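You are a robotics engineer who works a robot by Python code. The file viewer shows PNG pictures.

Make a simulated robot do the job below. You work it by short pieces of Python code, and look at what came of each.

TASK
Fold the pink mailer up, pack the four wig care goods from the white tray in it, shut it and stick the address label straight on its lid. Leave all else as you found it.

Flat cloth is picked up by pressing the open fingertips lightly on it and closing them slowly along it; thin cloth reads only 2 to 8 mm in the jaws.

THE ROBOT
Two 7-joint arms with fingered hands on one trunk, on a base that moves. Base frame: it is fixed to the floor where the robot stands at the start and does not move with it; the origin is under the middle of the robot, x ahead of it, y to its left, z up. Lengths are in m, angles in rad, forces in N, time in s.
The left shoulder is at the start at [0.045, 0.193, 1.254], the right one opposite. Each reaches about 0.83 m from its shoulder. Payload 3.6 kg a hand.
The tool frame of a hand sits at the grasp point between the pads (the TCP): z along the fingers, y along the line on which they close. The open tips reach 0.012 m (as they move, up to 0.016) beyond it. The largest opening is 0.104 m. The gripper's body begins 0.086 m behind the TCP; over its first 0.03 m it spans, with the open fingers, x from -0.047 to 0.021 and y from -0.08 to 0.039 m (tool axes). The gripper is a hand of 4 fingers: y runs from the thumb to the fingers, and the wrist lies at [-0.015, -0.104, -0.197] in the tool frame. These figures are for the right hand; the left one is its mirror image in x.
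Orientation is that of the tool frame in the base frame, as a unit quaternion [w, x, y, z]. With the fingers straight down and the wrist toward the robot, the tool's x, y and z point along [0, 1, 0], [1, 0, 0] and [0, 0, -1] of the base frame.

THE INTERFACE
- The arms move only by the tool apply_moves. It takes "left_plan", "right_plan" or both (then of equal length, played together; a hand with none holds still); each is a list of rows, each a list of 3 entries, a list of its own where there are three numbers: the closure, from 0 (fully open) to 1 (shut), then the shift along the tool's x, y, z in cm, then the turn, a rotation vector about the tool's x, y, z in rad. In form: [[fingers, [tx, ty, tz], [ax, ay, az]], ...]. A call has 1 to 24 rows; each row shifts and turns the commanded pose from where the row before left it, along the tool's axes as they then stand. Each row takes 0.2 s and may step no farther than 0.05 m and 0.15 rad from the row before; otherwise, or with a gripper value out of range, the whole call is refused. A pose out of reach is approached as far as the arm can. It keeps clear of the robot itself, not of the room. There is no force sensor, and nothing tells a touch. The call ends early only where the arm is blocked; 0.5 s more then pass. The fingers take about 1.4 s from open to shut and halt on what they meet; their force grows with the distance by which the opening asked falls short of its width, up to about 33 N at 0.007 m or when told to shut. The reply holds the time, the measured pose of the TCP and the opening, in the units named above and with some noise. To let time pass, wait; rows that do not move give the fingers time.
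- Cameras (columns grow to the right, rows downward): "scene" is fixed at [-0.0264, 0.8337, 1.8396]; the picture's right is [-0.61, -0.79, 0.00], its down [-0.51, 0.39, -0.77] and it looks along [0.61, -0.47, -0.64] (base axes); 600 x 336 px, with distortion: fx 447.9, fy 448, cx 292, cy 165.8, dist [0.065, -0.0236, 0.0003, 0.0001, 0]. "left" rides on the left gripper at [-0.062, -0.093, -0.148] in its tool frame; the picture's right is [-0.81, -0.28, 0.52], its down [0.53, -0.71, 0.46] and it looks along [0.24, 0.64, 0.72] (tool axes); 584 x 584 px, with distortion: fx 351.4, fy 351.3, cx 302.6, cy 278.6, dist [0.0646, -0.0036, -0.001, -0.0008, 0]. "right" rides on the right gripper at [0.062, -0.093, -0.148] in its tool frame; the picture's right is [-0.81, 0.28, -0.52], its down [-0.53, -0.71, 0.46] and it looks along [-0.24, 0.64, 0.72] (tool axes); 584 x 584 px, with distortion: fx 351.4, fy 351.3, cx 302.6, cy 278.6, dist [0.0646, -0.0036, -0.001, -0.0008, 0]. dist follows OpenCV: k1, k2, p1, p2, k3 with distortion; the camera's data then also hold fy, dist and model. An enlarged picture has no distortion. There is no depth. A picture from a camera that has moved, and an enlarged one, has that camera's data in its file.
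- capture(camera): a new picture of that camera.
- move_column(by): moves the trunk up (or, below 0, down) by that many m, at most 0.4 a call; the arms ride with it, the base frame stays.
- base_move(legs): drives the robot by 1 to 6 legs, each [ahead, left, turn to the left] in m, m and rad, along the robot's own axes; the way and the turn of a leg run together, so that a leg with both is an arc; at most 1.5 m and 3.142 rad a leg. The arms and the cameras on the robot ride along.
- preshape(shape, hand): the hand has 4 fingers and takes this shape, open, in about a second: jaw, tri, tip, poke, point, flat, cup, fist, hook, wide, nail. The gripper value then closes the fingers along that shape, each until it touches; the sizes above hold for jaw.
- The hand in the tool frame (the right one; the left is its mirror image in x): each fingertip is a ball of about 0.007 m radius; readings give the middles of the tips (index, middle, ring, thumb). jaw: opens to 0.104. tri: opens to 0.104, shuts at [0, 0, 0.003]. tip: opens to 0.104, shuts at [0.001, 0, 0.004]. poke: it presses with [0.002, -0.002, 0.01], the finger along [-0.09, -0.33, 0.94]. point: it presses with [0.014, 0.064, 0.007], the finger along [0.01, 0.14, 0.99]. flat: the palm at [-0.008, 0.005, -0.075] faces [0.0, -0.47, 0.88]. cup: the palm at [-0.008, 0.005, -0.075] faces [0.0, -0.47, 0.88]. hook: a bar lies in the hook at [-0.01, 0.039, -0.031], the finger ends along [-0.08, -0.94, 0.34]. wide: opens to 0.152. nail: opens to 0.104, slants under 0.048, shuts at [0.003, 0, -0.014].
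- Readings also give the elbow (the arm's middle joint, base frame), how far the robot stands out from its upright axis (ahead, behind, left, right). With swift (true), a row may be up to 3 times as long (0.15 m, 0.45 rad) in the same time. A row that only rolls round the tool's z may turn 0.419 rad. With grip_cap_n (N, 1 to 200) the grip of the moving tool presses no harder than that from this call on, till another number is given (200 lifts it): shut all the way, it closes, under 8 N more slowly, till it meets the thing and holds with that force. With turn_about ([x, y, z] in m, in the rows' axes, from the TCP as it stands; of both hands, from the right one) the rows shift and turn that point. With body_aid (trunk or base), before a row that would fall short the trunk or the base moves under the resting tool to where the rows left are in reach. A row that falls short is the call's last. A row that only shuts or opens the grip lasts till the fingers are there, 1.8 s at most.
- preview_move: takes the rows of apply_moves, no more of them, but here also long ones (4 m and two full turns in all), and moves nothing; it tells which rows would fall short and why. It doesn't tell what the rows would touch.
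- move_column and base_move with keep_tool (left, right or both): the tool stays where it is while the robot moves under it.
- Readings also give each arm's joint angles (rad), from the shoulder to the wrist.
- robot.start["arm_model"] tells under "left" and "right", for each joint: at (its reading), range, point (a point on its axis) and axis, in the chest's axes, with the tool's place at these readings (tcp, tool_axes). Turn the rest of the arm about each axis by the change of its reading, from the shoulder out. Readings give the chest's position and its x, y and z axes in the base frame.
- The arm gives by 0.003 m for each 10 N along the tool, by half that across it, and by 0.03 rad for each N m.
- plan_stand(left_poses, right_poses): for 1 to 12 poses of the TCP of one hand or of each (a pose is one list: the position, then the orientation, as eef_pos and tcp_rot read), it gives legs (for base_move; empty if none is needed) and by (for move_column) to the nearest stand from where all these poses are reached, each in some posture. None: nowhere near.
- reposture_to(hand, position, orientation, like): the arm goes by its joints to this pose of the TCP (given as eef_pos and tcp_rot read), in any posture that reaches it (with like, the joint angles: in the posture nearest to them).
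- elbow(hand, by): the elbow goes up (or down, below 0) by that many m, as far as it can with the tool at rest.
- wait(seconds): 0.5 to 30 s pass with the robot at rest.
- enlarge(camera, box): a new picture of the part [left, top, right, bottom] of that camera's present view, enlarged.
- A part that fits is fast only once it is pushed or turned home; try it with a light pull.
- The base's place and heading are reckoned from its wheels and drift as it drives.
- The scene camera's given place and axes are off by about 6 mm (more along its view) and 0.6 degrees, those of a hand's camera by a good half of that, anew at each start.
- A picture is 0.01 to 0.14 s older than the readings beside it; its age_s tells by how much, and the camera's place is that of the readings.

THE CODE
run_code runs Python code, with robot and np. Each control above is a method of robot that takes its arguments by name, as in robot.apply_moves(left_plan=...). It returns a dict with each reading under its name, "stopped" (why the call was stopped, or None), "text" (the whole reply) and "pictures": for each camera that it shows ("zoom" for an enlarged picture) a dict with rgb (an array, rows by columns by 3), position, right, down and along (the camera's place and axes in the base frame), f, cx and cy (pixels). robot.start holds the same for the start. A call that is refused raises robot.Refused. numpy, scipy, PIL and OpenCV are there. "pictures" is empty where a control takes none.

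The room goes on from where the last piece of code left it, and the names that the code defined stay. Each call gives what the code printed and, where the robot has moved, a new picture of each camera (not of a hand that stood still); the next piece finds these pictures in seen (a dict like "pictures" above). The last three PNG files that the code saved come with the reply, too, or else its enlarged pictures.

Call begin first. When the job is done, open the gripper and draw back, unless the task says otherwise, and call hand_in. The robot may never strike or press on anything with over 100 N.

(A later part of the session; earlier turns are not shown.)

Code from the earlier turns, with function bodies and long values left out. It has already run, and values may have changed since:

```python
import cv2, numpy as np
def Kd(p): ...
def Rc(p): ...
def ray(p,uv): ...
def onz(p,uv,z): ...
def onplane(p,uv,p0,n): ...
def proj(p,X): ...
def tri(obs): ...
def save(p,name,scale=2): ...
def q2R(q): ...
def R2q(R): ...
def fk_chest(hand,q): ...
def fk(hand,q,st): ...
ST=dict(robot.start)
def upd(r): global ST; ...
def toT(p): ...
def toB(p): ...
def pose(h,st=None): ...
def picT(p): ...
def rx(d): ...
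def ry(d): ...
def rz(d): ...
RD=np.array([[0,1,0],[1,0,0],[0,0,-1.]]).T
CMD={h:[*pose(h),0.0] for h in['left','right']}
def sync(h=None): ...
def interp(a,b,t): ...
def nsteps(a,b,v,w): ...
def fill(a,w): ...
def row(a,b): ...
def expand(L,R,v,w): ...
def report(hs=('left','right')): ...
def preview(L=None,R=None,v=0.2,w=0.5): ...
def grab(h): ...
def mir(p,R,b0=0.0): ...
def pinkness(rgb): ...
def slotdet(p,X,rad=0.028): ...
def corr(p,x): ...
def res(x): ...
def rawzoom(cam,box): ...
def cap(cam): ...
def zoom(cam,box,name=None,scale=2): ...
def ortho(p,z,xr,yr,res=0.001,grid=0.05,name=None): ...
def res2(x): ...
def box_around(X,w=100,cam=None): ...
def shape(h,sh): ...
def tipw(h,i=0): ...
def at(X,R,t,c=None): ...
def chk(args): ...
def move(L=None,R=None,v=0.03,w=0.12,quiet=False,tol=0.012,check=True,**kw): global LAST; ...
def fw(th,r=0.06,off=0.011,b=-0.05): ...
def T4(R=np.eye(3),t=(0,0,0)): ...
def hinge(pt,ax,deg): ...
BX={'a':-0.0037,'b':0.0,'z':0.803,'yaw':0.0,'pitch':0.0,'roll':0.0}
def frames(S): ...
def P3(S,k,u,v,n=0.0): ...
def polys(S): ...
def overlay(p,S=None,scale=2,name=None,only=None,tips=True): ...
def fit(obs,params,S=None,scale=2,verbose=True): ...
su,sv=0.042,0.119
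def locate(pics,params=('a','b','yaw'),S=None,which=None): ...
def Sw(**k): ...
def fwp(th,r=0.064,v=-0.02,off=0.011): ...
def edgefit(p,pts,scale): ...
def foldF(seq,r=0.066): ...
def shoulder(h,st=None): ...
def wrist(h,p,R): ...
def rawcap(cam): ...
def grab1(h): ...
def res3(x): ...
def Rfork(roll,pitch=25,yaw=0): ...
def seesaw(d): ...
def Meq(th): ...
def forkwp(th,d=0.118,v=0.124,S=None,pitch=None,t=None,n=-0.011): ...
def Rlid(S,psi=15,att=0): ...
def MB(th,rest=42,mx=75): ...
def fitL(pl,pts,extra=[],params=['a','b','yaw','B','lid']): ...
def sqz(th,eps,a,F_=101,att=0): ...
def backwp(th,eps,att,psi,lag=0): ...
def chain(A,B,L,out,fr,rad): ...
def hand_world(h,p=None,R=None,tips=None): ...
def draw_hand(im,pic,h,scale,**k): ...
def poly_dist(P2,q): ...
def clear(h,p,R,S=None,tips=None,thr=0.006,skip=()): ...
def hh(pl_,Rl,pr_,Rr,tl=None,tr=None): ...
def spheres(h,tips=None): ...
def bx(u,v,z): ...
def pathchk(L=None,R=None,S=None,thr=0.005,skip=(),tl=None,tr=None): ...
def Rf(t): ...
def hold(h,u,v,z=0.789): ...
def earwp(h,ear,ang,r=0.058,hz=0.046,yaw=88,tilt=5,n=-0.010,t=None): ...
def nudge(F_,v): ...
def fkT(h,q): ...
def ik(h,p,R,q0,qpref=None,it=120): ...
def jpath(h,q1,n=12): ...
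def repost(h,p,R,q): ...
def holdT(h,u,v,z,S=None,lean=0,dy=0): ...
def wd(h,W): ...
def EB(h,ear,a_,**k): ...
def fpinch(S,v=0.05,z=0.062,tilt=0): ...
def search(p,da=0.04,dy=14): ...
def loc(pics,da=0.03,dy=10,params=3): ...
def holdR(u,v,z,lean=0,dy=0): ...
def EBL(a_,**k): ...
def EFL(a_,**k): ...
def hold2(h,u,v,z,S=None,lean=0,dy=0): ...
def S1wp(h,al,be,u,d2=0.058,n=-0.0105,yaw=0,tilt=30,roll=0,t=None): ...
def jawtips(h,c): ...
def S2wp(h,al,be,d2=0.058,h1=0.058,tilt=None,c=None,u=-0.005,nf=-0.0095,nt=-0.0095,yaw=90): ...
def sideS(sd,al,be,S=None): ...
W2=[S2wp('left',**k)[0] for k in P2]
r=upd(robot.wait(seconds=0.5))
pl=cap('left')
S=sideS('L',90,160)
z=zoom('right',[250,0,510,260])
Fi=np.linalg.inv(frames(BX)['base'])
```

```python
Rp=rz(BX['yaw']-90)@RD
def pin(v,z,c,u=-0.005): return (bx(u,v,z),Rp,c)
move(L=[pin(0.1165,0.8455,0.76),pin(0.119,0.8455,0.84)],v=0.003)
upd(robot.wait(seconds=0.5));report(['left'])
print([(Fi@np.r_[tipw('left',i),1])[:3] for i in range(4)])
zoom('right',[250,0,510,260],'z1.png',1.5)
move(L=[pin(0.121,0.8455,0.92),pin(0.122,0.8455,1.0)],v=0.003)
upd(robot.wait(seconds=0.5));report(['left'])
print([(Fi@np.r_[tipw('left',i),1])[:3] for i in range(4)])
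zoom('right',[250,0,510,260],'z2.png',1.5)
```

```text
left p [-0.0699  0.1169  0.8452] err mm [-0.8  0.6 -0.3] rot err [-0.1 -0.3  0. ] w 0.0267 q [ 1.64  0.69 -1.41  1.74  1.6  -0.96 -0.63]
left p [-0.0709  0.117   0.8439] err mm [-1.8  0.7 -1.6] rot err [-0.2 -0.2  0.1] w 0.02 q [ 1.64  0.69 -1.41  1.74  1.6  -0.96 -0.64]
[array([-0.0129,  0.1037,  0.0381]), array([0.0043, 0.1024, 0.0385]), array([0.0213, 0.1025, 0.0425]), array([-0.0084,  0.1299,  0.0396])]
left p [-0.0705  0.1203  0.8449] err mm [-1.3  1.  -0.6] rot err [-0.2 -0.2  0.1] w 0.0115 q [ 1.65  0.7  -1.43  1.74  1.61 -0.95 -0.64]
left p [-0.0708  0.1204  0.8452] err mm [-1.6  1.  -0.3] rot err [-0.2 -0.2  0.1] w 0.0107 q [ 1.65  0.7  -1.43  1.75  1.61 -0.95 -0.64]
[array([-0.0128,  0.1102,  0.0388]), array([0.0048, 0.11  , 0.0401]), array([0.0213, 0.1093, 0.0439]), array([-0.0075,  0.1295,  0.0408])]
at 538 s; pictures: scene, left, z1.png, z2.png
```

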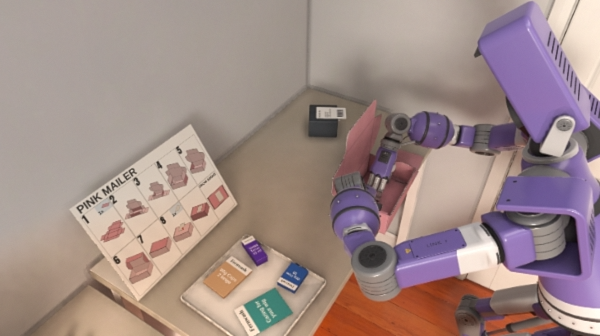

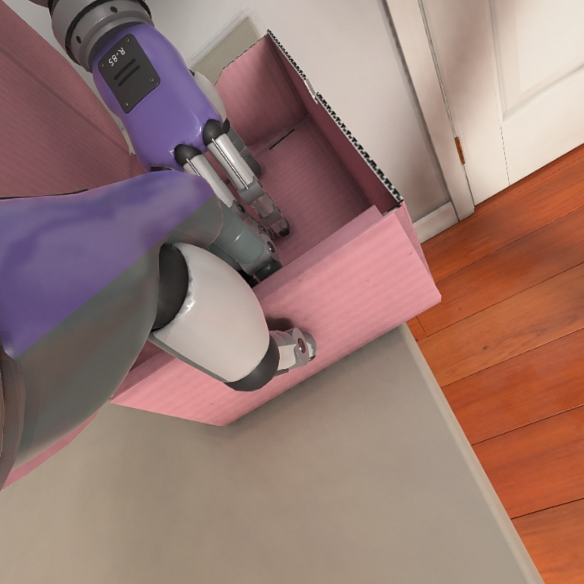

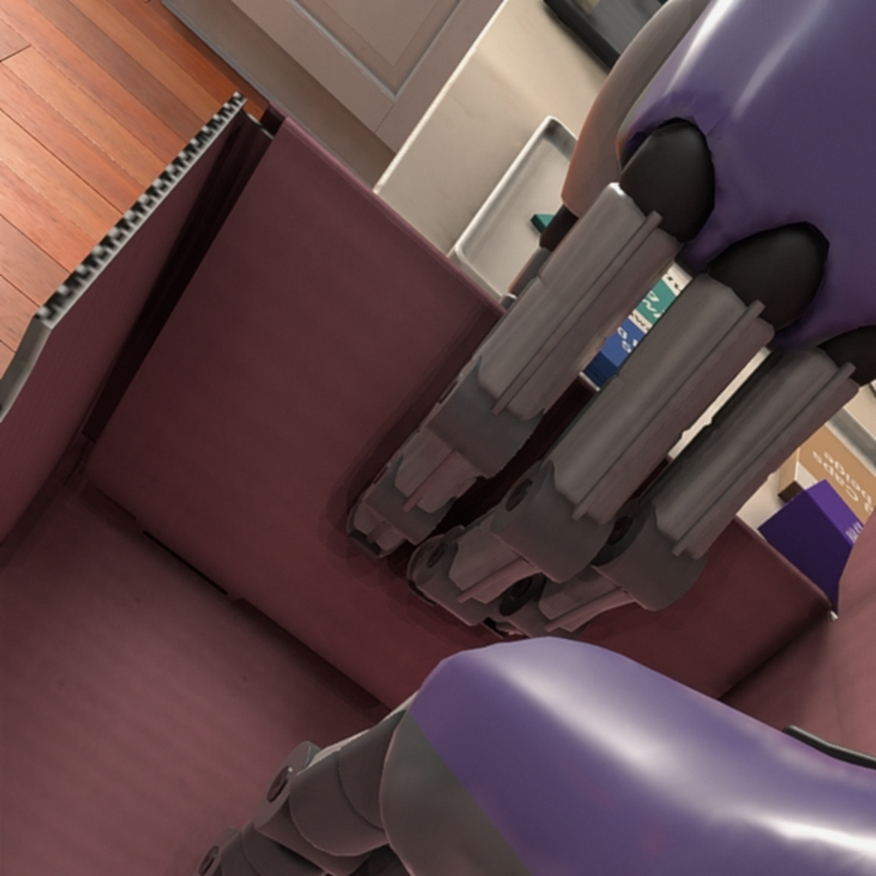

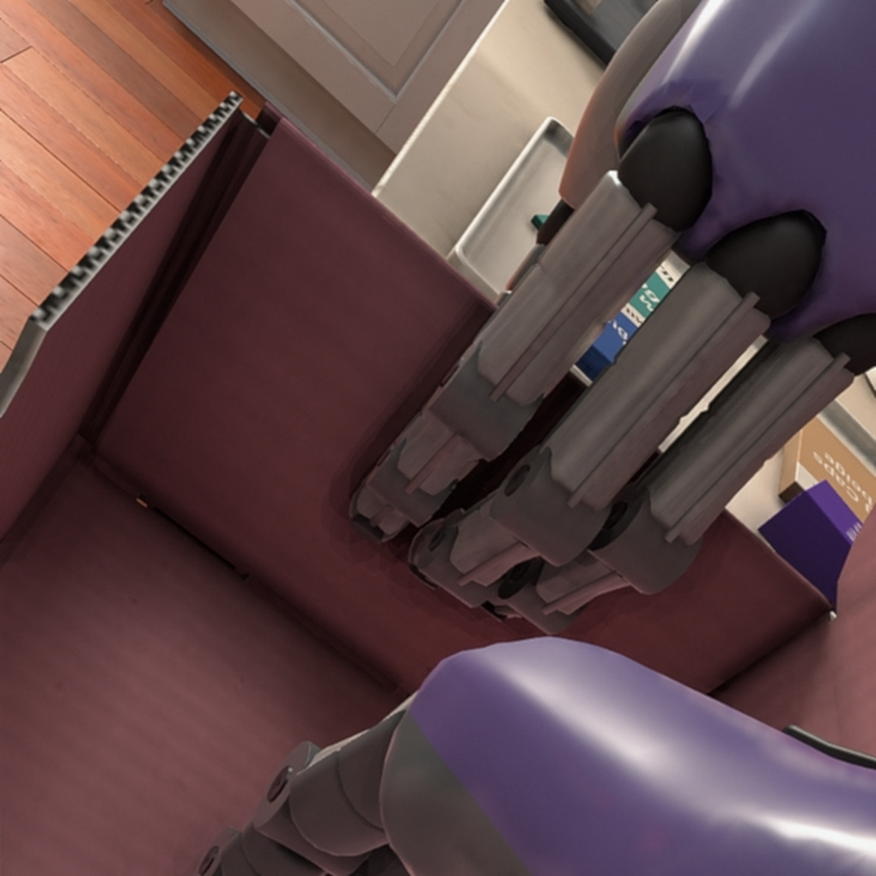

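```python
zoom('right',[265,120,345,200],'z1.png',1.2)
move(L=[pin(0.122,0.8455,0.85),pin(0.122,0.8455,0.7)],v=0.003)
upd(robot.wait(seconds=0.7));report(['left'])
zoom('right',[265,120,345,200],'z2.png',1.2);zoom('right',[250,0,510,260],'z3.png',1.5)
```

```text
left p [-0.0703  0.1205  0.8451] err mm [-1.1  1.2 -0.4] rot err [-0.2 -0.2  0.1] w 0.033 q [ 1.65  0.7  -1.43  1.74  1.61 -0.95 -0.64]
left p [-0.0705  0.1203  0.8452] err mm [-1.3  1.  -0.3] rot err [-0.2 -0.2  0.1] w 0.033 q [ 1.65  0.7  -1.43  1.74  1.61 -0.95 -0.64]
at 541 s; pictures: scene, left, z1.png, z2.png, z3.png
```

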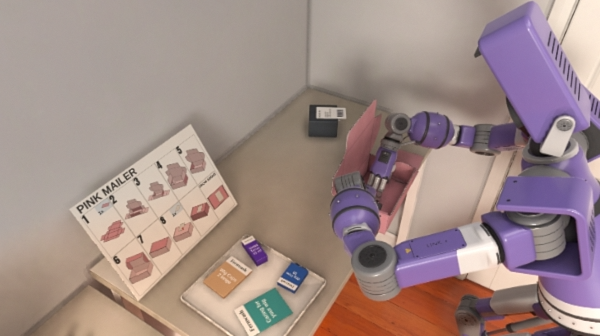

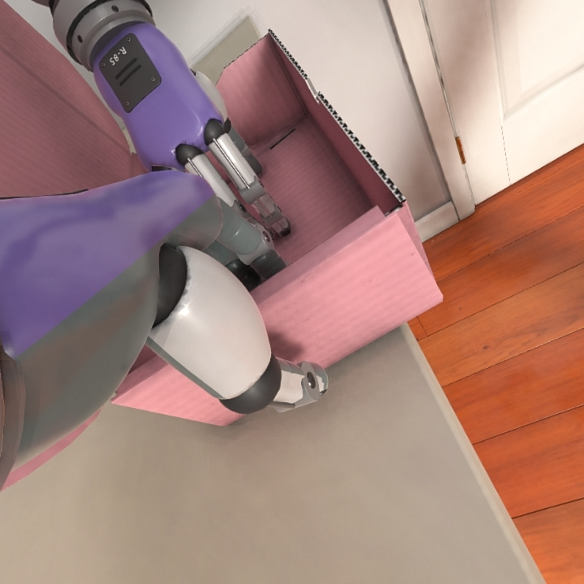

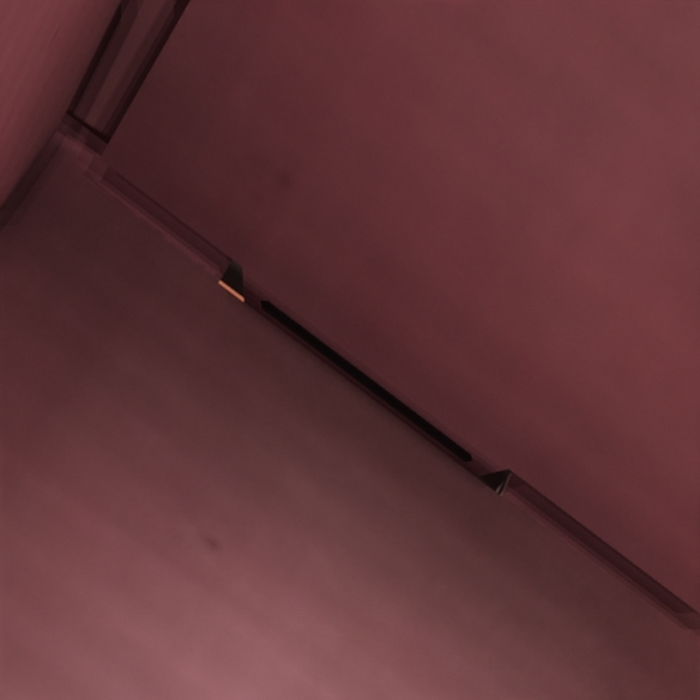

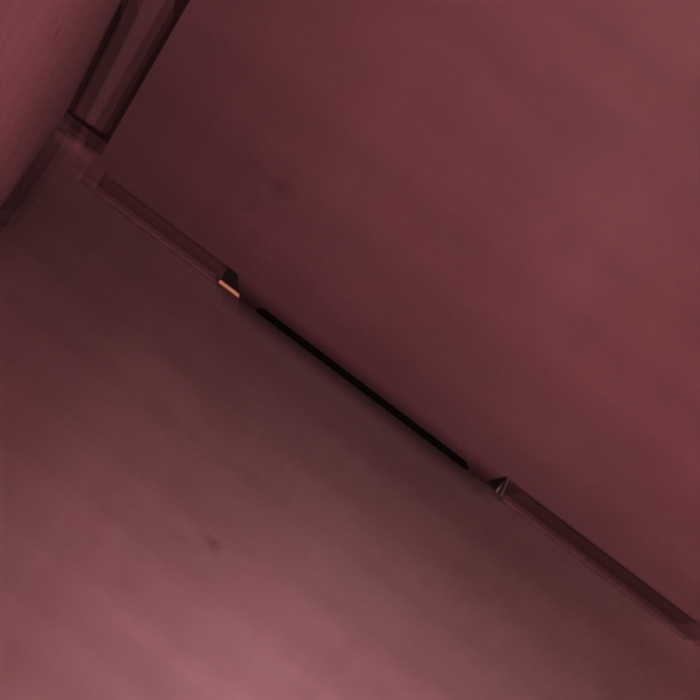

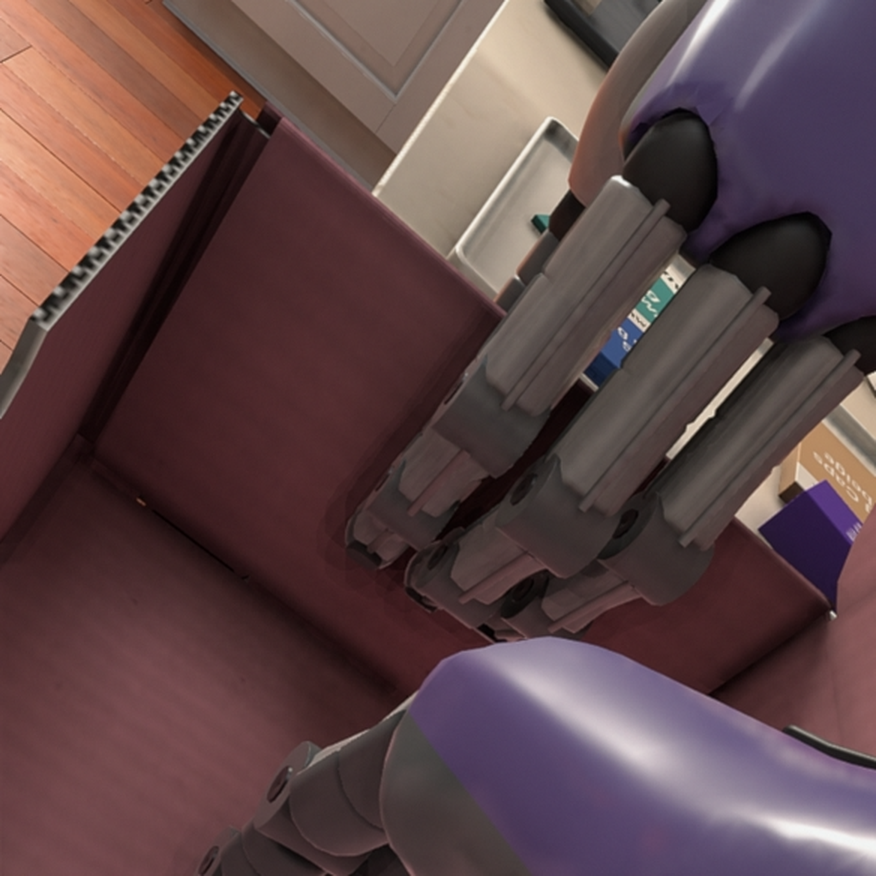

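```python
BX.update(oL=90,sL=90,iL=90,eFL=90,eBL=90,F=86,eFR=78,eBR=92)
move(R=[hold2('right',0.0,-0.054,0.82)],v=0.01)
move(R=[hold2('right',-0.01,-0.05,0.93),hold2('right',-0.06,-0.19,0.97,dy=-35)])
move(L=[pin(0.122,0.8455,1.0)],grip_cap_n=18)
Fb=frames(BX)['base'];Sn=Sw(a=-0.068,b=0.085,yaw=-3.0);D=frames(Sn)['base']@np.linalg.inv(Fb)
p,R,_=CMD['left'];tgt=(D[:3,:3]@p+D[:3,3]+[0,0,0.001],D[:3,:3]@R,1.0)
move(L=[tgt],v=0.01)
BX.update(a=Sn['a'],b=Sn['b'],yaw=Sn['yaw'])
move(L=[(None,None,0.6)])
p,R,_=CMD['left'];move(L=[(p+[0,0,0.075],R,0.6)])
pl=cap('left');pr=cap('right')
overlay(pl,scale=1.5,name='l.png');overlay(pr,scale=1.5,name='r.png')
```

```text
right p [-0.0623 -0.0542  0.823 ] err mm [-0.7  0.9 -0.4] rot err [ 0.1 -0.2  0.1] w 0.0842 q [ 1.08  0.65 -0.57  1.65  1.41 -1.49 -1.04]
right p [-0.1193 -0.1927  0.9751] err mm [-1.6 -0.   1.4] rot err [-0.1  0.   0.3] w 0.0847 q [ 0.72  1.16  0.04  2.08  1.63 -1.41 -0.45]
left p [-0.0703  0.1204  0.8451] err mm [-1.2  1.1 -0.4] rot err [-0.2 -0.2  0.1] w 0.0049 q [ 1.66  0.7  -1.43  1.74  1.61 -0.95 -0.64]
left p [-0.0675  0.2093  0.8461] err mm [-0.9  2.2 -0.4] rot err [-0.3  0.1  0.2] w 0.0028 q [ 1.6   0.87 -1.34  1.7   1.79 -1.06 -0.97]
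left p [-0.0678  0.2092  0.8463] err mm [-1.2  2.1 -0.2] rot err [-0.2  0.2  0.2] w 0.0411 q [ 1.6   0.87 -1.34  1.7   1.79 -1.06 -0.97]
left p [-0.0679  0.2096  0.9215] err mm [-1.3  2.5  0. ] rot err [-0.2  0.   0.2] w 0.0412 q [ 1.73  0.91 -1.3   1.78  1.86 -1.18 -0.87]
at 551 s; pictures: scene, right, left, l.png, r.png
```

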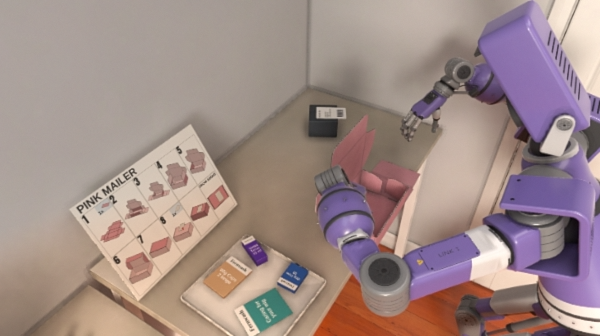

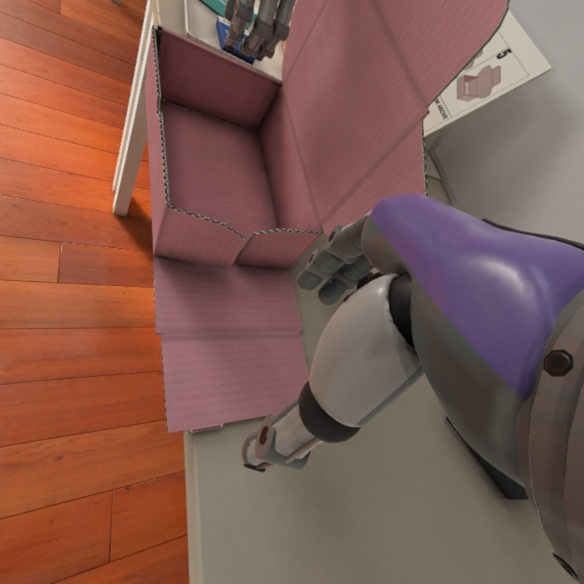

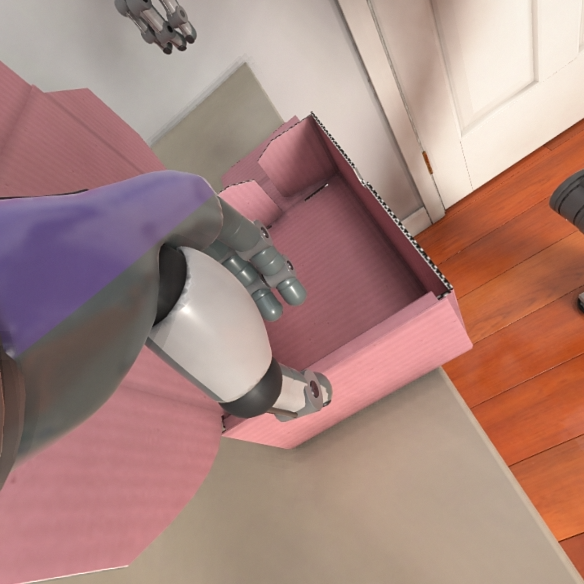

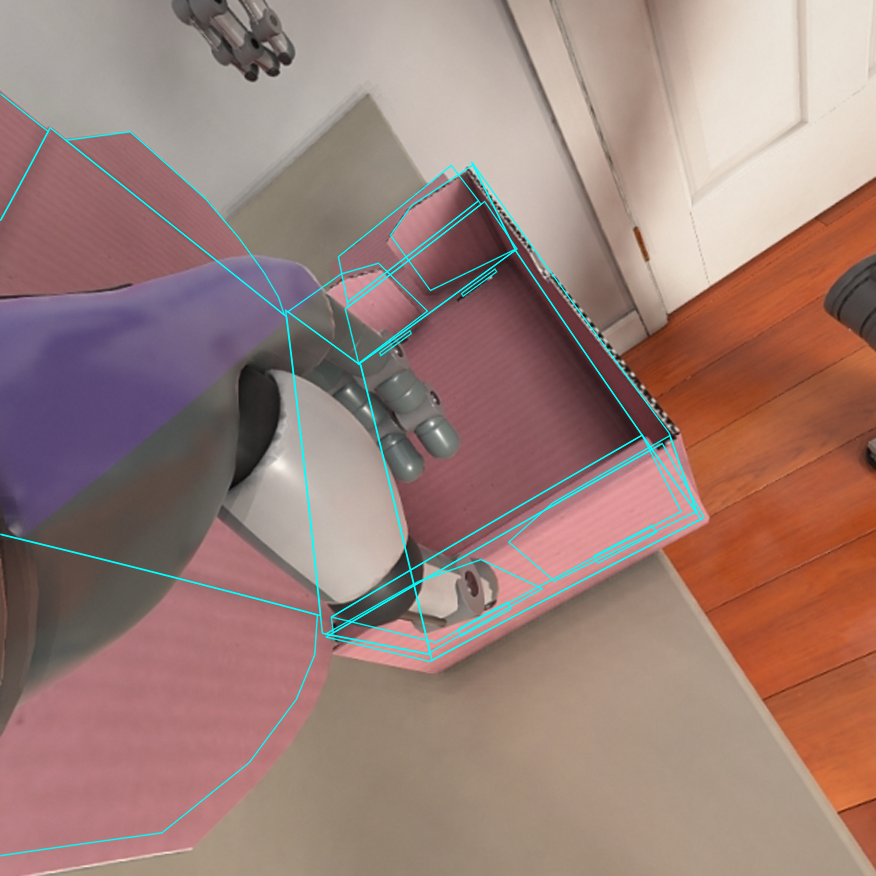

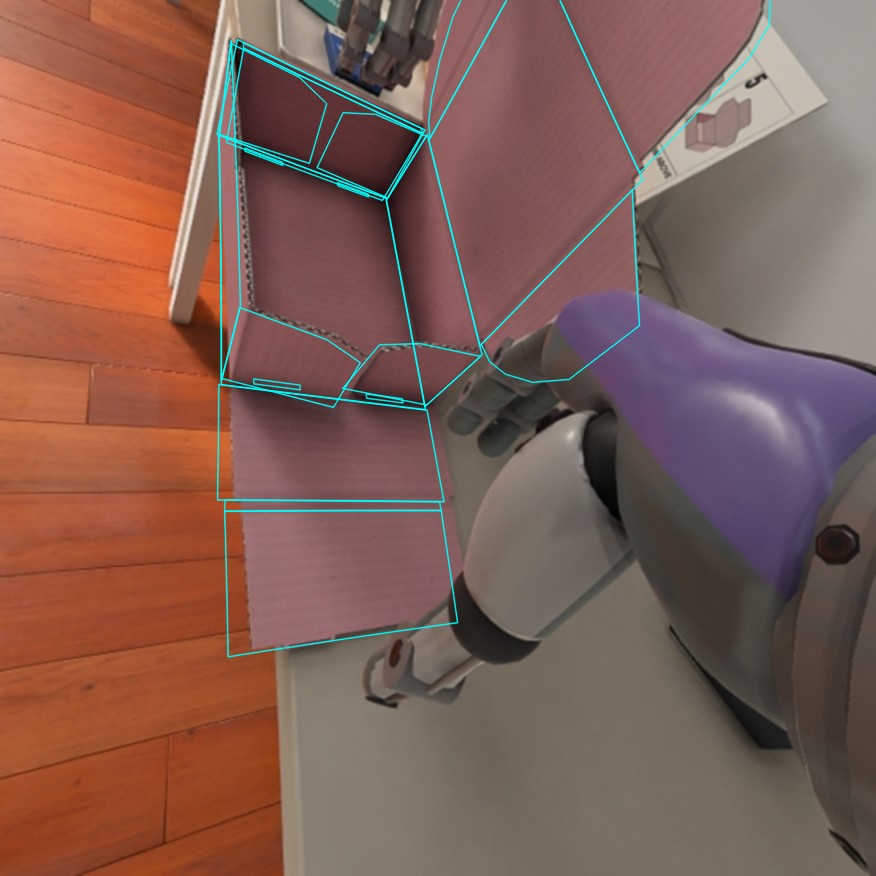

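```python
fit([(pr,'iR',(-0.073,-0.293),(252,648)),(pr,'oR',(-0.08,-0.206),(234,501)),(pr,'oR',(0.08,-0.206),(453,497)),(pl,'base',(-0.08,0.1265,-0.002),(709,521)),(pl,'base',(0.08,0.1265,-0.002),(438,673)),(pl,'base',(-su,-sv),(474,289))],['a','b','yaw'],scale=1.5)
for x in ([277,660],[284,860]): print(onz(pr,(np.array(x)+0.5)/1.5-0.5,0.80))
Rp=rz(BX['yaw']-90)@RD
move(L=[pin(0.122,0.855,0.6),pin(0.122,0.855,1.0)],v=0.02)
Fb=frames(BX)['base'];Sn=Sw(a=-0.074,b=0.088,yaw=-4.0);D=frames(Sn)['base']@np.linalg.inv(Fb)
p,R,_=CMD['left'];tgt=(D[:3,:3]@p+D[:3,3],D[:3,:3]@R,1.0)
move(L=[tgt],v=0.004,w=0.02)
BX.update(a=Sn['a'],b=Sn['b'],yaw=Sn['yaw'])
move(L=[(None,None,0.6)])
p,R,_=CMD['left'];move(L=[(p+[0,0,0.065],R,0.6)])
pl=cap('left');pr=cap('right')
overlay(pl,scale=1.5,name='l.png');overlay(pr,scale=1.5,name='r.png')
```

```text
{'a': np.float64(-0.0652), 'b': np.float64(0.0877), 'yaw': np.float64(-1.1464)} res mm [2.  1.3 1.9 0.5 0.9 1.6]
[-0.1307 -0.2106  0.8   ]
[-0.1332 -0.2966  0.8   ]
left p [-0.0702  0.2118  0.855 ] err mm [-2.5  2.1  0. ] rot err [ 0.1 -0.  -0.2] w 0.0044 q [ 1.62  0.9  -1.36  1.74  1.79 -1.05 -0.93]
left p [-0.0716  0.2119  0.8541] err mm [-1.1  1.9 -0.9] rot err [-0.2  0.   0. ] w 0.0037 q [ 1.62  0.89 -1.35  1.72  1.81 -1.08 -0.98]
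left p [-0.0718  0.2121  0.8541] err mm [-1.4  2.1 -0.9] rot err [-0.1  0.   0.1] w 0.0398 q [ 1.62  0.89 -1.35  1.72  1.81 -1.08 -0.98]
left p [-0.0716  0.2122  0.92  ] err mm [-1.1  2.1  0. ] rot err [-0.1 -0.1  0.1] w 0.04 q [ 1.74  0.92 -1.32  1.79  1.88 -1.17 -0.89]
at 557 s; pictures: scene, left, l.png, r.png
```

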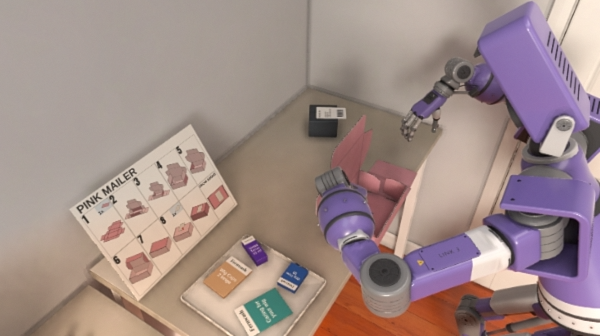

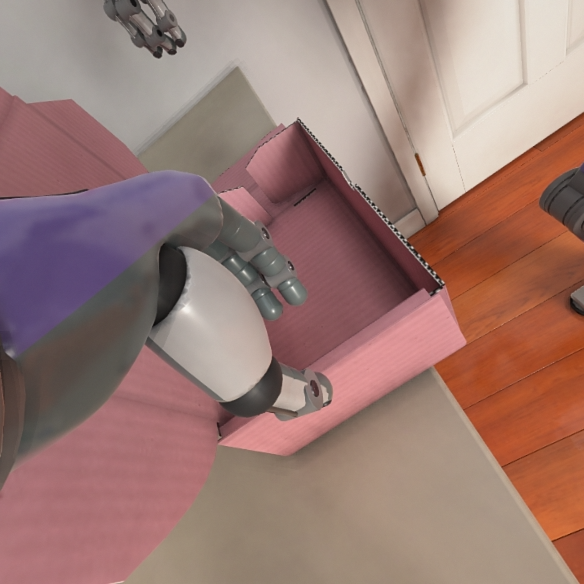

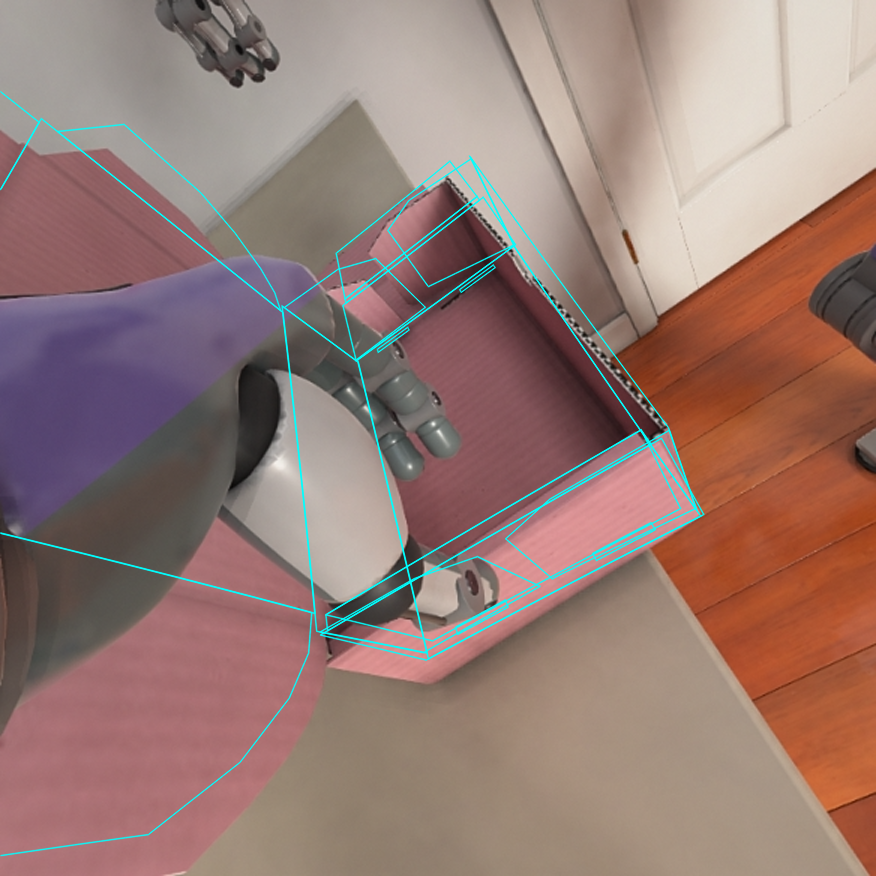

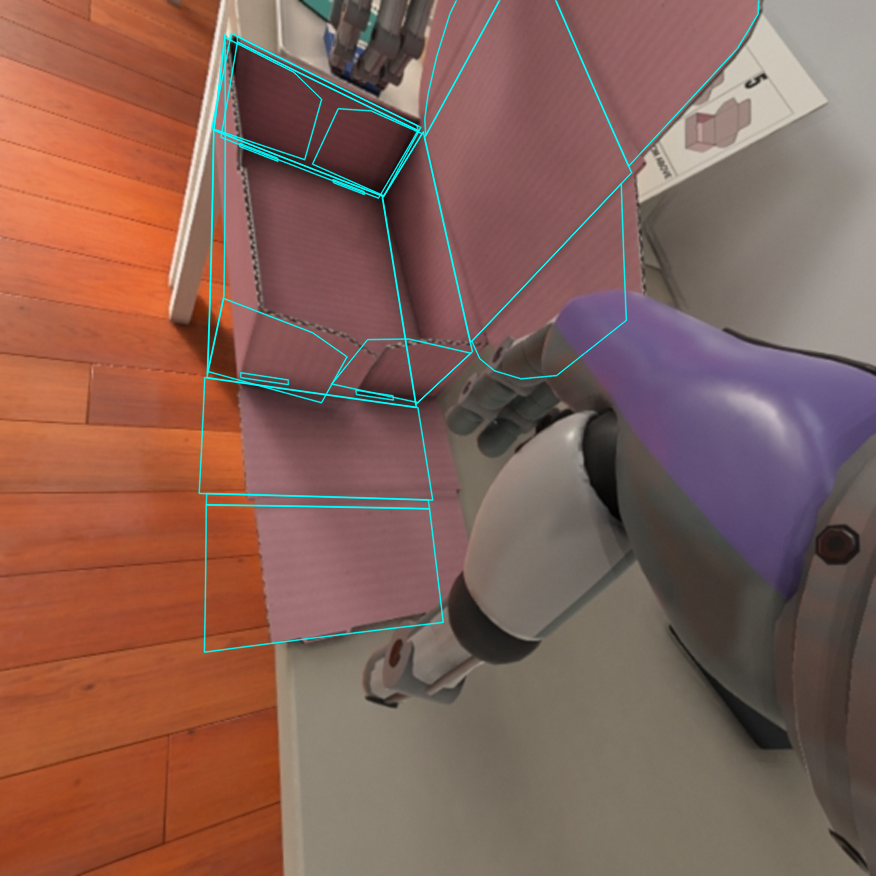

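```python
fit([(pr,'iR',(-0.073,-0.293),(272,643)),(pr,'oR',(-0.08,-0.206),(247,498)),(pr,'oR',(0.08,-0.206),(461,489)),(pl,'base',(-0.08,0.1265,-0.002),(700,516)),(pl,'base',(0.08,0.1265,-0.002),(430,684)),(pl,'base',(-su,-sv),(459,297))],['a','b','yaw'],scale=1.5)
move(L=[(pose('left')[0]+[-0.01,-0.02,0.03],None,0.3)])
shape('left','wide');move(L=[(None,None,0.15)])
tl=ST['left_fingertips'];print(tl)
def holdL(u,v,z,lean=0,S=None,dy=0): return holdT('left',u,v,z+0.008,lean=lean,S=S,dy=dy)
Sn=Sw(a=-0.071,yaw=-3.2)
WL=[holdL(-0.02,0.0,0.93),holdL(-0.025,-0.005,0.84),holdL(-0.055,-0.005,0.8155,lean=4)]
pathchk(L=WL,tl=tl)
move(L=WL)
move(L=[holdL(-0.066,-0.005,0.8155,lean=4),holdL(-0.0715,-0.005,0.8155,lean=4,S=Sn)],v=0.006,w=0.02)
BX.update(a=Sn['a'],yaw=Sn['yaw'])
move(L=[holdL(-0.03,0.0,0.825,lean=2),(*holdL(0.0,0.03,0.835)[:2],0.45)],v=0.015)
pl=cap('left');pr=cap('right')
overlay(pl,scale=1.5,name='l.png');overlay(pr,scale=1.5,name='r.png')
```

```text
{'a': np.float64(-0.0624), 'b': np.float64(0.0914), 'yaw': np.float64(0.3559)} res mm [0.6 1.4 1.9 0.5 0.3 3.2]
left p [-0.083   0.1932  0.9516] err mm [-1.4  1.   1.6] rot err [-0.1 -0.1  0.1] w 0.0734 q [ 1.79  0.91 -1.3   1.86  1.87 -1.2  -0.78]
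left p [-0.0832  0.1931  0.9514] err mm [-1.6  0.9  1.4] rot err [-0.1  0.   0.1] w 0.1295 q [ 1.79  0.91 -1.3   1.86  1.87 -1.2  -0.78]
[[-0.0054, 0.0708, -0.0053], [0.0111, 0.0721, -0.0039], [0.0264, 0.0715, -0.0083], [-0.0001, -0.0714, -0.0064]]
clear: {'l:base': (3.0, 'f1_7', '13/13')} hands f1_5-f0_7 156
left p [-0.1157  0.0889  0.8095] err mm [-1.5  2.8 -0.3] rot err [-0.2 -0.1  0.1] w 0.1298 q [ 1.59  0.65 -1.49  1.8   1.52 -0.89 -0.51]
left p [-0.1416  0.092   0.8103] err mm [-2.   1.8  0.5] rot err [-0.1 -0.2  0.4] w 0.1298 q [ 1.57  0.68 -1.5   1.88  1.51 -0.9  -0.52]
left p [-0.067   0.1231  0.8301] err mm [-1.7  2.   0.6] rot err [-0.2  0.2  0.2] w 0.0858 q [ 1.62  0.68 -1.43  1.68  1.66 -0.96 -0.77]
at 566 s; pictures: scene, left, l.png, r.png
```

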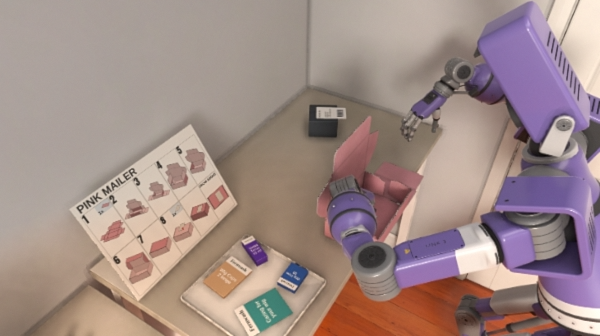

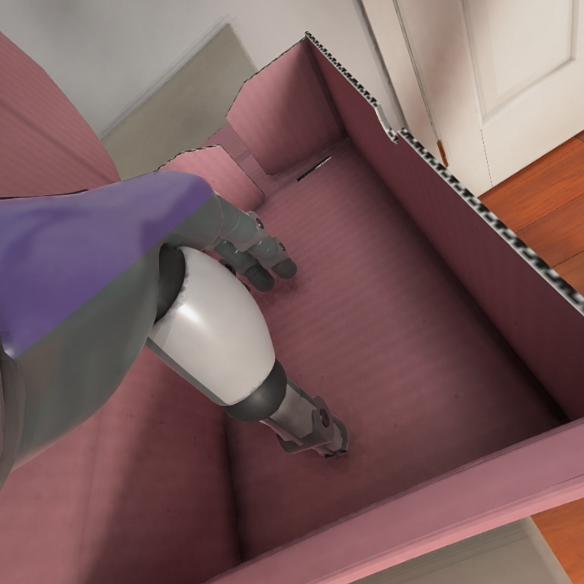

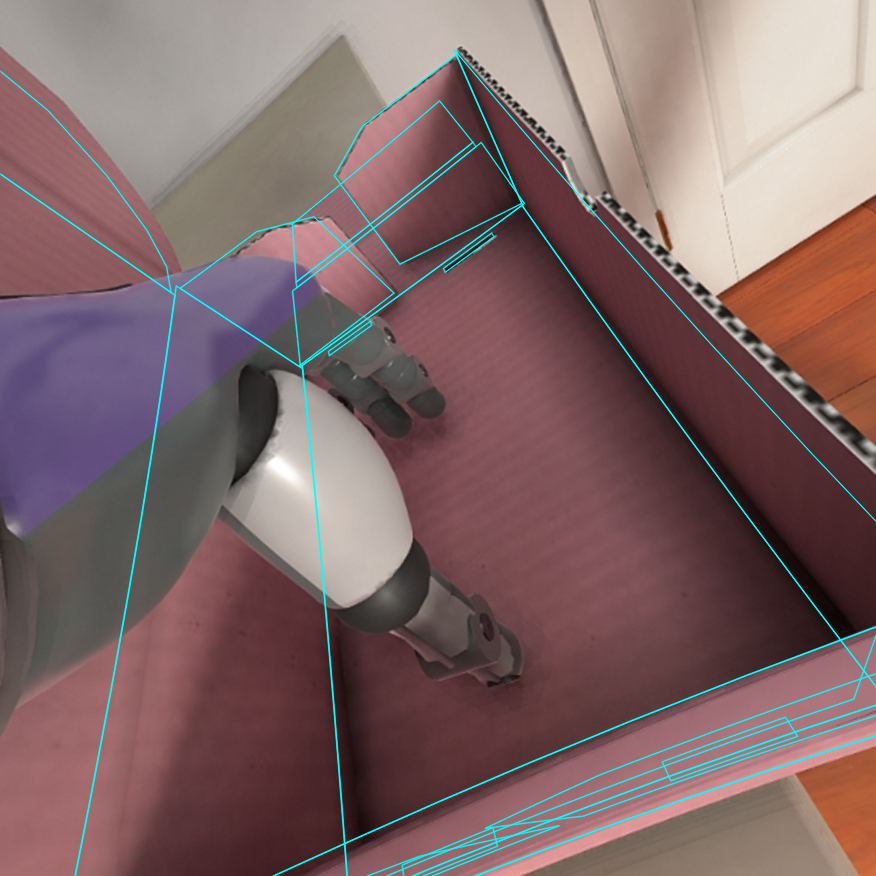

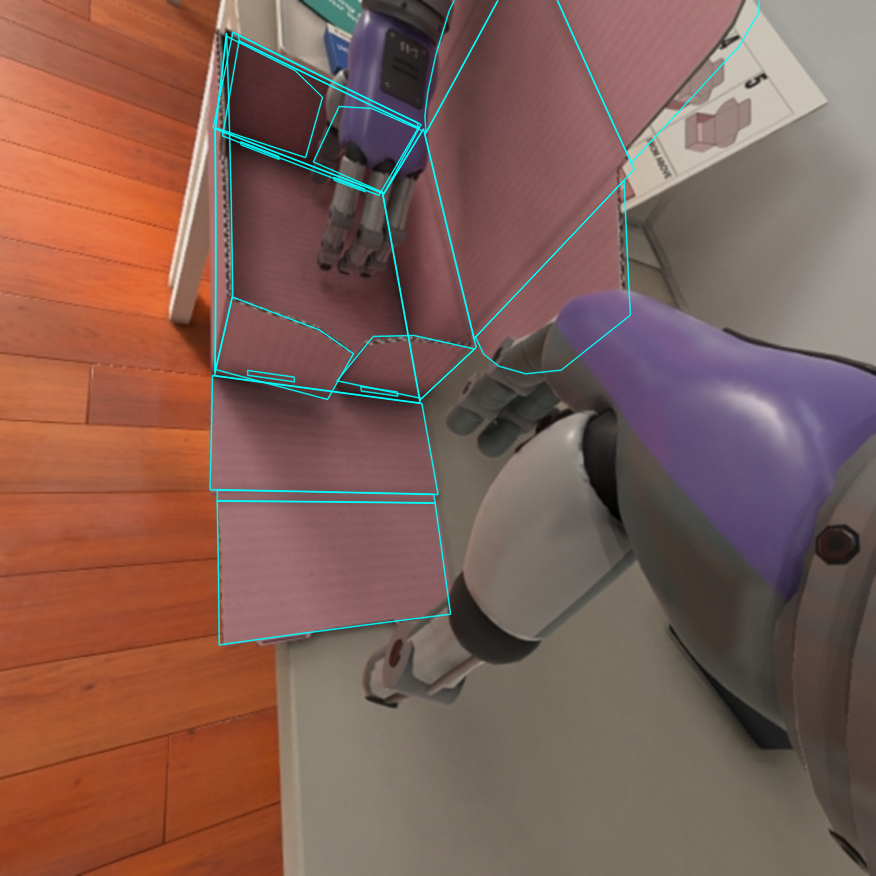

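```python
BX.update(F=84,lid=4)
upd(robot.base_move(legs=[[-0.10,0,0]],keep_tool='left'));sync()
shape('right','flat');upd(robot.wait(seconds=0.5))
tl,tr=ST['left_fingertips'],ST['right_fingertips'];print(tr)
H=hold2('left',0.004,0.048,0.8116);print(clear('left',H[0],H[1],sideS('R',90,95),tl,thr=0.015))
move(L=[hold2('left',0.004,0.048,0.82)],v=0.015);move(L=[hold2('left',0.004,0.048,0.8045)],v=0.008)
tMf=np.array(tr[1])
W1=[S1wp('right',0,0,-0.057,yaw=8,tilt=37,d2=0.052,t=tMf,n=-0.0115),S1wp('right',8,4,-0.056,yaw=8,tilt=37,d2=0.06,t=tMf,n=-0.009)]
PATH1=[(22,16,-0.048,35,15),(45,20,-0.045,30,18),(70,24,-0.045,28,15),(90,30,-0.042,25,10),(90,50,-0.042,25,10),(90,75,-0.04,25,10),(90,92,-0.04,25,10)]
W1+=[S1wp('right',al,be,u,yaw=yw,tilt=ti,d2=0.056) for al,be,u,ti,yw in PATH1]
for (al,be),w in zip([(0,0),(8,4)]+[x[:2] for x in PATH1],W1):
    print(al,be,clear('right',w[0],w[1],sideS('R',al,be),tr),hh(*pose('left'),w[0],w[1],tl,tr))
w0=W1[0];APP=[(w0[0]+[-0.05,0,0.14],w0[1]),(w0[0]+[-0.04,0,-0.006],w0[1])]
print([w0[0]+w0[1]@np.array(t) for t in tr])
pathchk(R=APP,tl=tl,tr=tr);print(preview(R=APP+W1)[:300])
q=np.array(ST['right_joint angles'])
for w in APP+W1:
    q,e,el=ik('right',w[0],w[1],q);print(np.round(q,2),round(e,4),el)
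```

```text
[[0.0115, 0.0958, -0.0256], [-0.0111, 0.1057, -0.0191], [-0.0318, 0.0966, -0.0237], [0.0408, 0.0575, -0.0472]]
['base/t_8 1', 'base/f0_7 1', 'iL/t_6 9', 'iL/t_8 10', 'dL/wrist 13', 'table/t_8 4']
left p [-0.0656  0.1375  0.8245] err mm [ 0.  -0.8  1. ] rot err [ 0.  -0.3  0.4] w 0.0846 q [ 1.66  0.45 -1.34  1.11  1.82 -1.13 -1.15]
left p [-0.0652  0.1374  0.8134] err mm [ 0.4 -1.   5.4] rot err [-0.3 -0.3  0.4] w 0.084 q [ 1.64  0.44 -1.33  1.08  1.82 -1.12 -1.18]
0 0 ['iR/f1_7 1', 'iR/f1_5 1'] f0_5-t_8 233
8 4 ['iR/f0_7 -5', 'iR/f1_7 -1'] f0_5-t_8 235
22 16 ['iR/f0_5 -2', 'iR/f0_6 -0'] f0_5-t_8 237
45 20 ['iR/f0_7 0', 'iR/f0_5 2'] f1_3-f0_7 209
70 24 ['iR/f0_7 0', 'iR/f0_6 3'] f1_3-f0_7 167
90 30 ['iR/f0_7 0', 'iR/f0_6 4'] f0_1-f0_7 120
90 50 ['iR/f0_7 0', 'iR/f0_6 5'] f0_1-f0_7 99
90 75 ['iR/f0_7 0', 'iR/f1_7 4'] f0_2-f0_7 75
90 92 ['F/t_7 6', 'sR/f2_5 5', 'sR/f2_3 6', 'iR/f2_7 -2', 'iR/f1_7 -2'] f0_2-f0_7 64
[array([-0.1564, -0.1485,  0.7903]), array([-0.1427, -0.17  ,  0.7911]), array([-0.151 , -0.1915,  0.7893]), array([-0.2023, -0.123 ,  0.7845])]
clear: {} hands f0_2-f1_7 239
every row is in reach
right fingertips at the last pose, as now bent (base frame): [[0.582, -0.012, 0.895], [0.603, -0.027, 0.894], [0.604, -0.05, 0.895], [0.53, -0.008, 0.899]]
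[-0.19 -0.03  0.41  2.44  0.88 -0.63 -0.65] 0.0 [-0.7395 -0.1085  0.9097]
[-0.16  0.37  0.01  1.91  0.87  0.06 -0.54] 0.0 [-0.7185 -0.2192  0.9216]
[-0.04  0.32  0.04  1.87  0.84 -0.06 -0.55] 0.0 [-0.6904 -0.203   0.9   ]
[-0.07  0.28  0.12  1.97  0.82 -0.17 -0.53] 0.0 [-0.6975 -0.1955  0.9007]
[-0.01  0.44  0.18  2.05  0.9  -0.36 -0.45] 0.0 [-0.6734 -0.2433  0.9103]
[ 0.08  0.38  0.23  2.27  0.7  -0.74 -0.24] 0.0 [-0.6539 -0.2284  0.8959]
[ 0.19  0.17  0.09  2.44  0.35 -1.01 -0.12] 0.0 [-0.6287 -0.1599  0.8681]
[ 0.24 -0.08 -0.14  2.47 -0.05 -1.15 -0.08] 0.0 [-0.6133 -0.0768  0.8618]
[ 0.22 -0.12 -0.19  2.43 -0.12 -1.09 -0.07] 0.0 [-0.6199 -0.063   0.8645]
[ 0.19 -0.15 -0.23  2.35 -0.17 -1.   -0.06] 0.0 [-0.6281 -0.0537  0.8676]
[ 0.17 -0.15 -0.23  2.31 -0.19 -0.93 -0.05] 0.0 [-0.6348 -0.0525  0.8692]
at 572 s; pictures: scene, right, left
```

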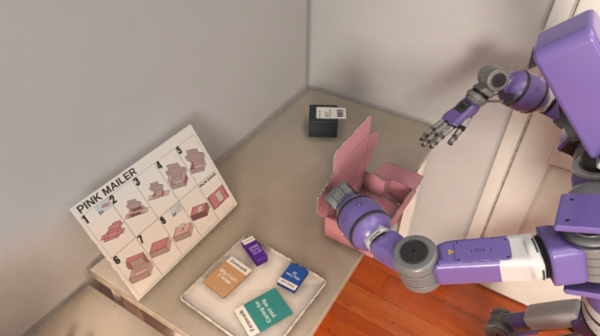

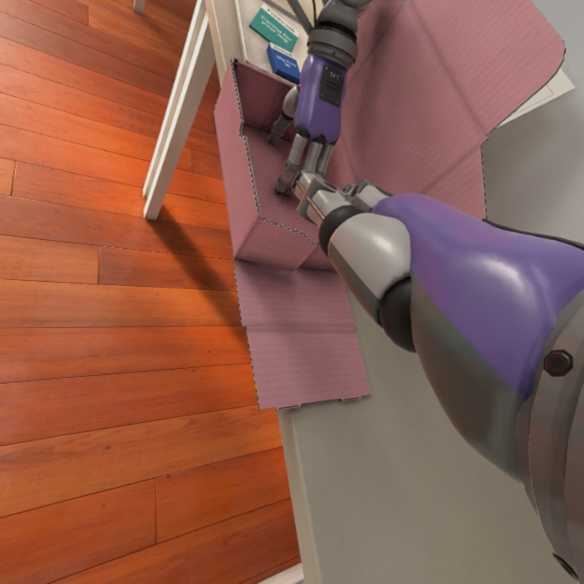

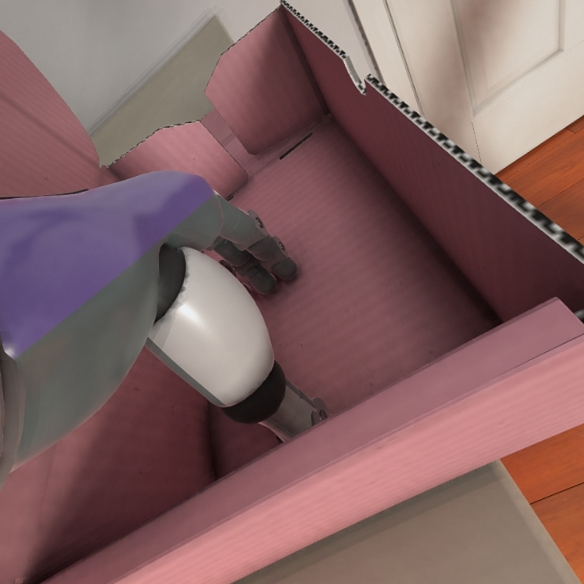

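```python
move(R=APP);print(toT(ST['right_elbow']))
move(R=[(w0[0]+[0,0,-0.004],w0[1])],v=0.012);print(tipw('right',1))
move(R=W1[:2],v=0.01);move(R=W1[2:5],v=0.025);print(toT(ST['right_elbow']))
pr=cap('right');overlay(pr,sideS('R',70,24),scale=1.5,name='r.png')
pl=cap('left');overlay(pl,sideS('R',70,24),scale=1.5,name='l.png')
```

```text
right p [-0.258  -0.1666  0.706 ] err mm [-1.7 -1.5 -0.2] rot err [-0.3 -0.3 -0. ] w 0.0959 q [-0.17  0.37  0.01  1.9   0.74  0.07 -0.42]
[-0.7183 -0.2151  0.9227]
right p [-0.2162 -0.1651  0.7086] err mm [0.1 0.  0.4] rot err [-0.2 -0.  -0.1] w 0.0959 q [-0.04  0.33  0.02  1.85  0.73 -0.03 -0.42]
[-0.1427 -0.1699  0.7875]
right p [-0.2164 -0.1723  0.7404] err mm [-0.7  0.5  0.5] rot err [-0.1 -0.1  0.1] w 0.0959 q [-0.07  0.31  0.1   1.97  0.71 -0.15 -0.41]
right p [-0.1944 -0.0929  0.8747] err mm [-0.9 -1.2 -0. ] rot err [-0.  -0.2 -0.5] w 0.0 q [ 0.18  0.21  0.06  2.44  0.32 -0.99 -0.06]
[-0.6318 -0.1725  0.8738]
at 581 s; pictures: scene, right, left, r.png, l.png
```

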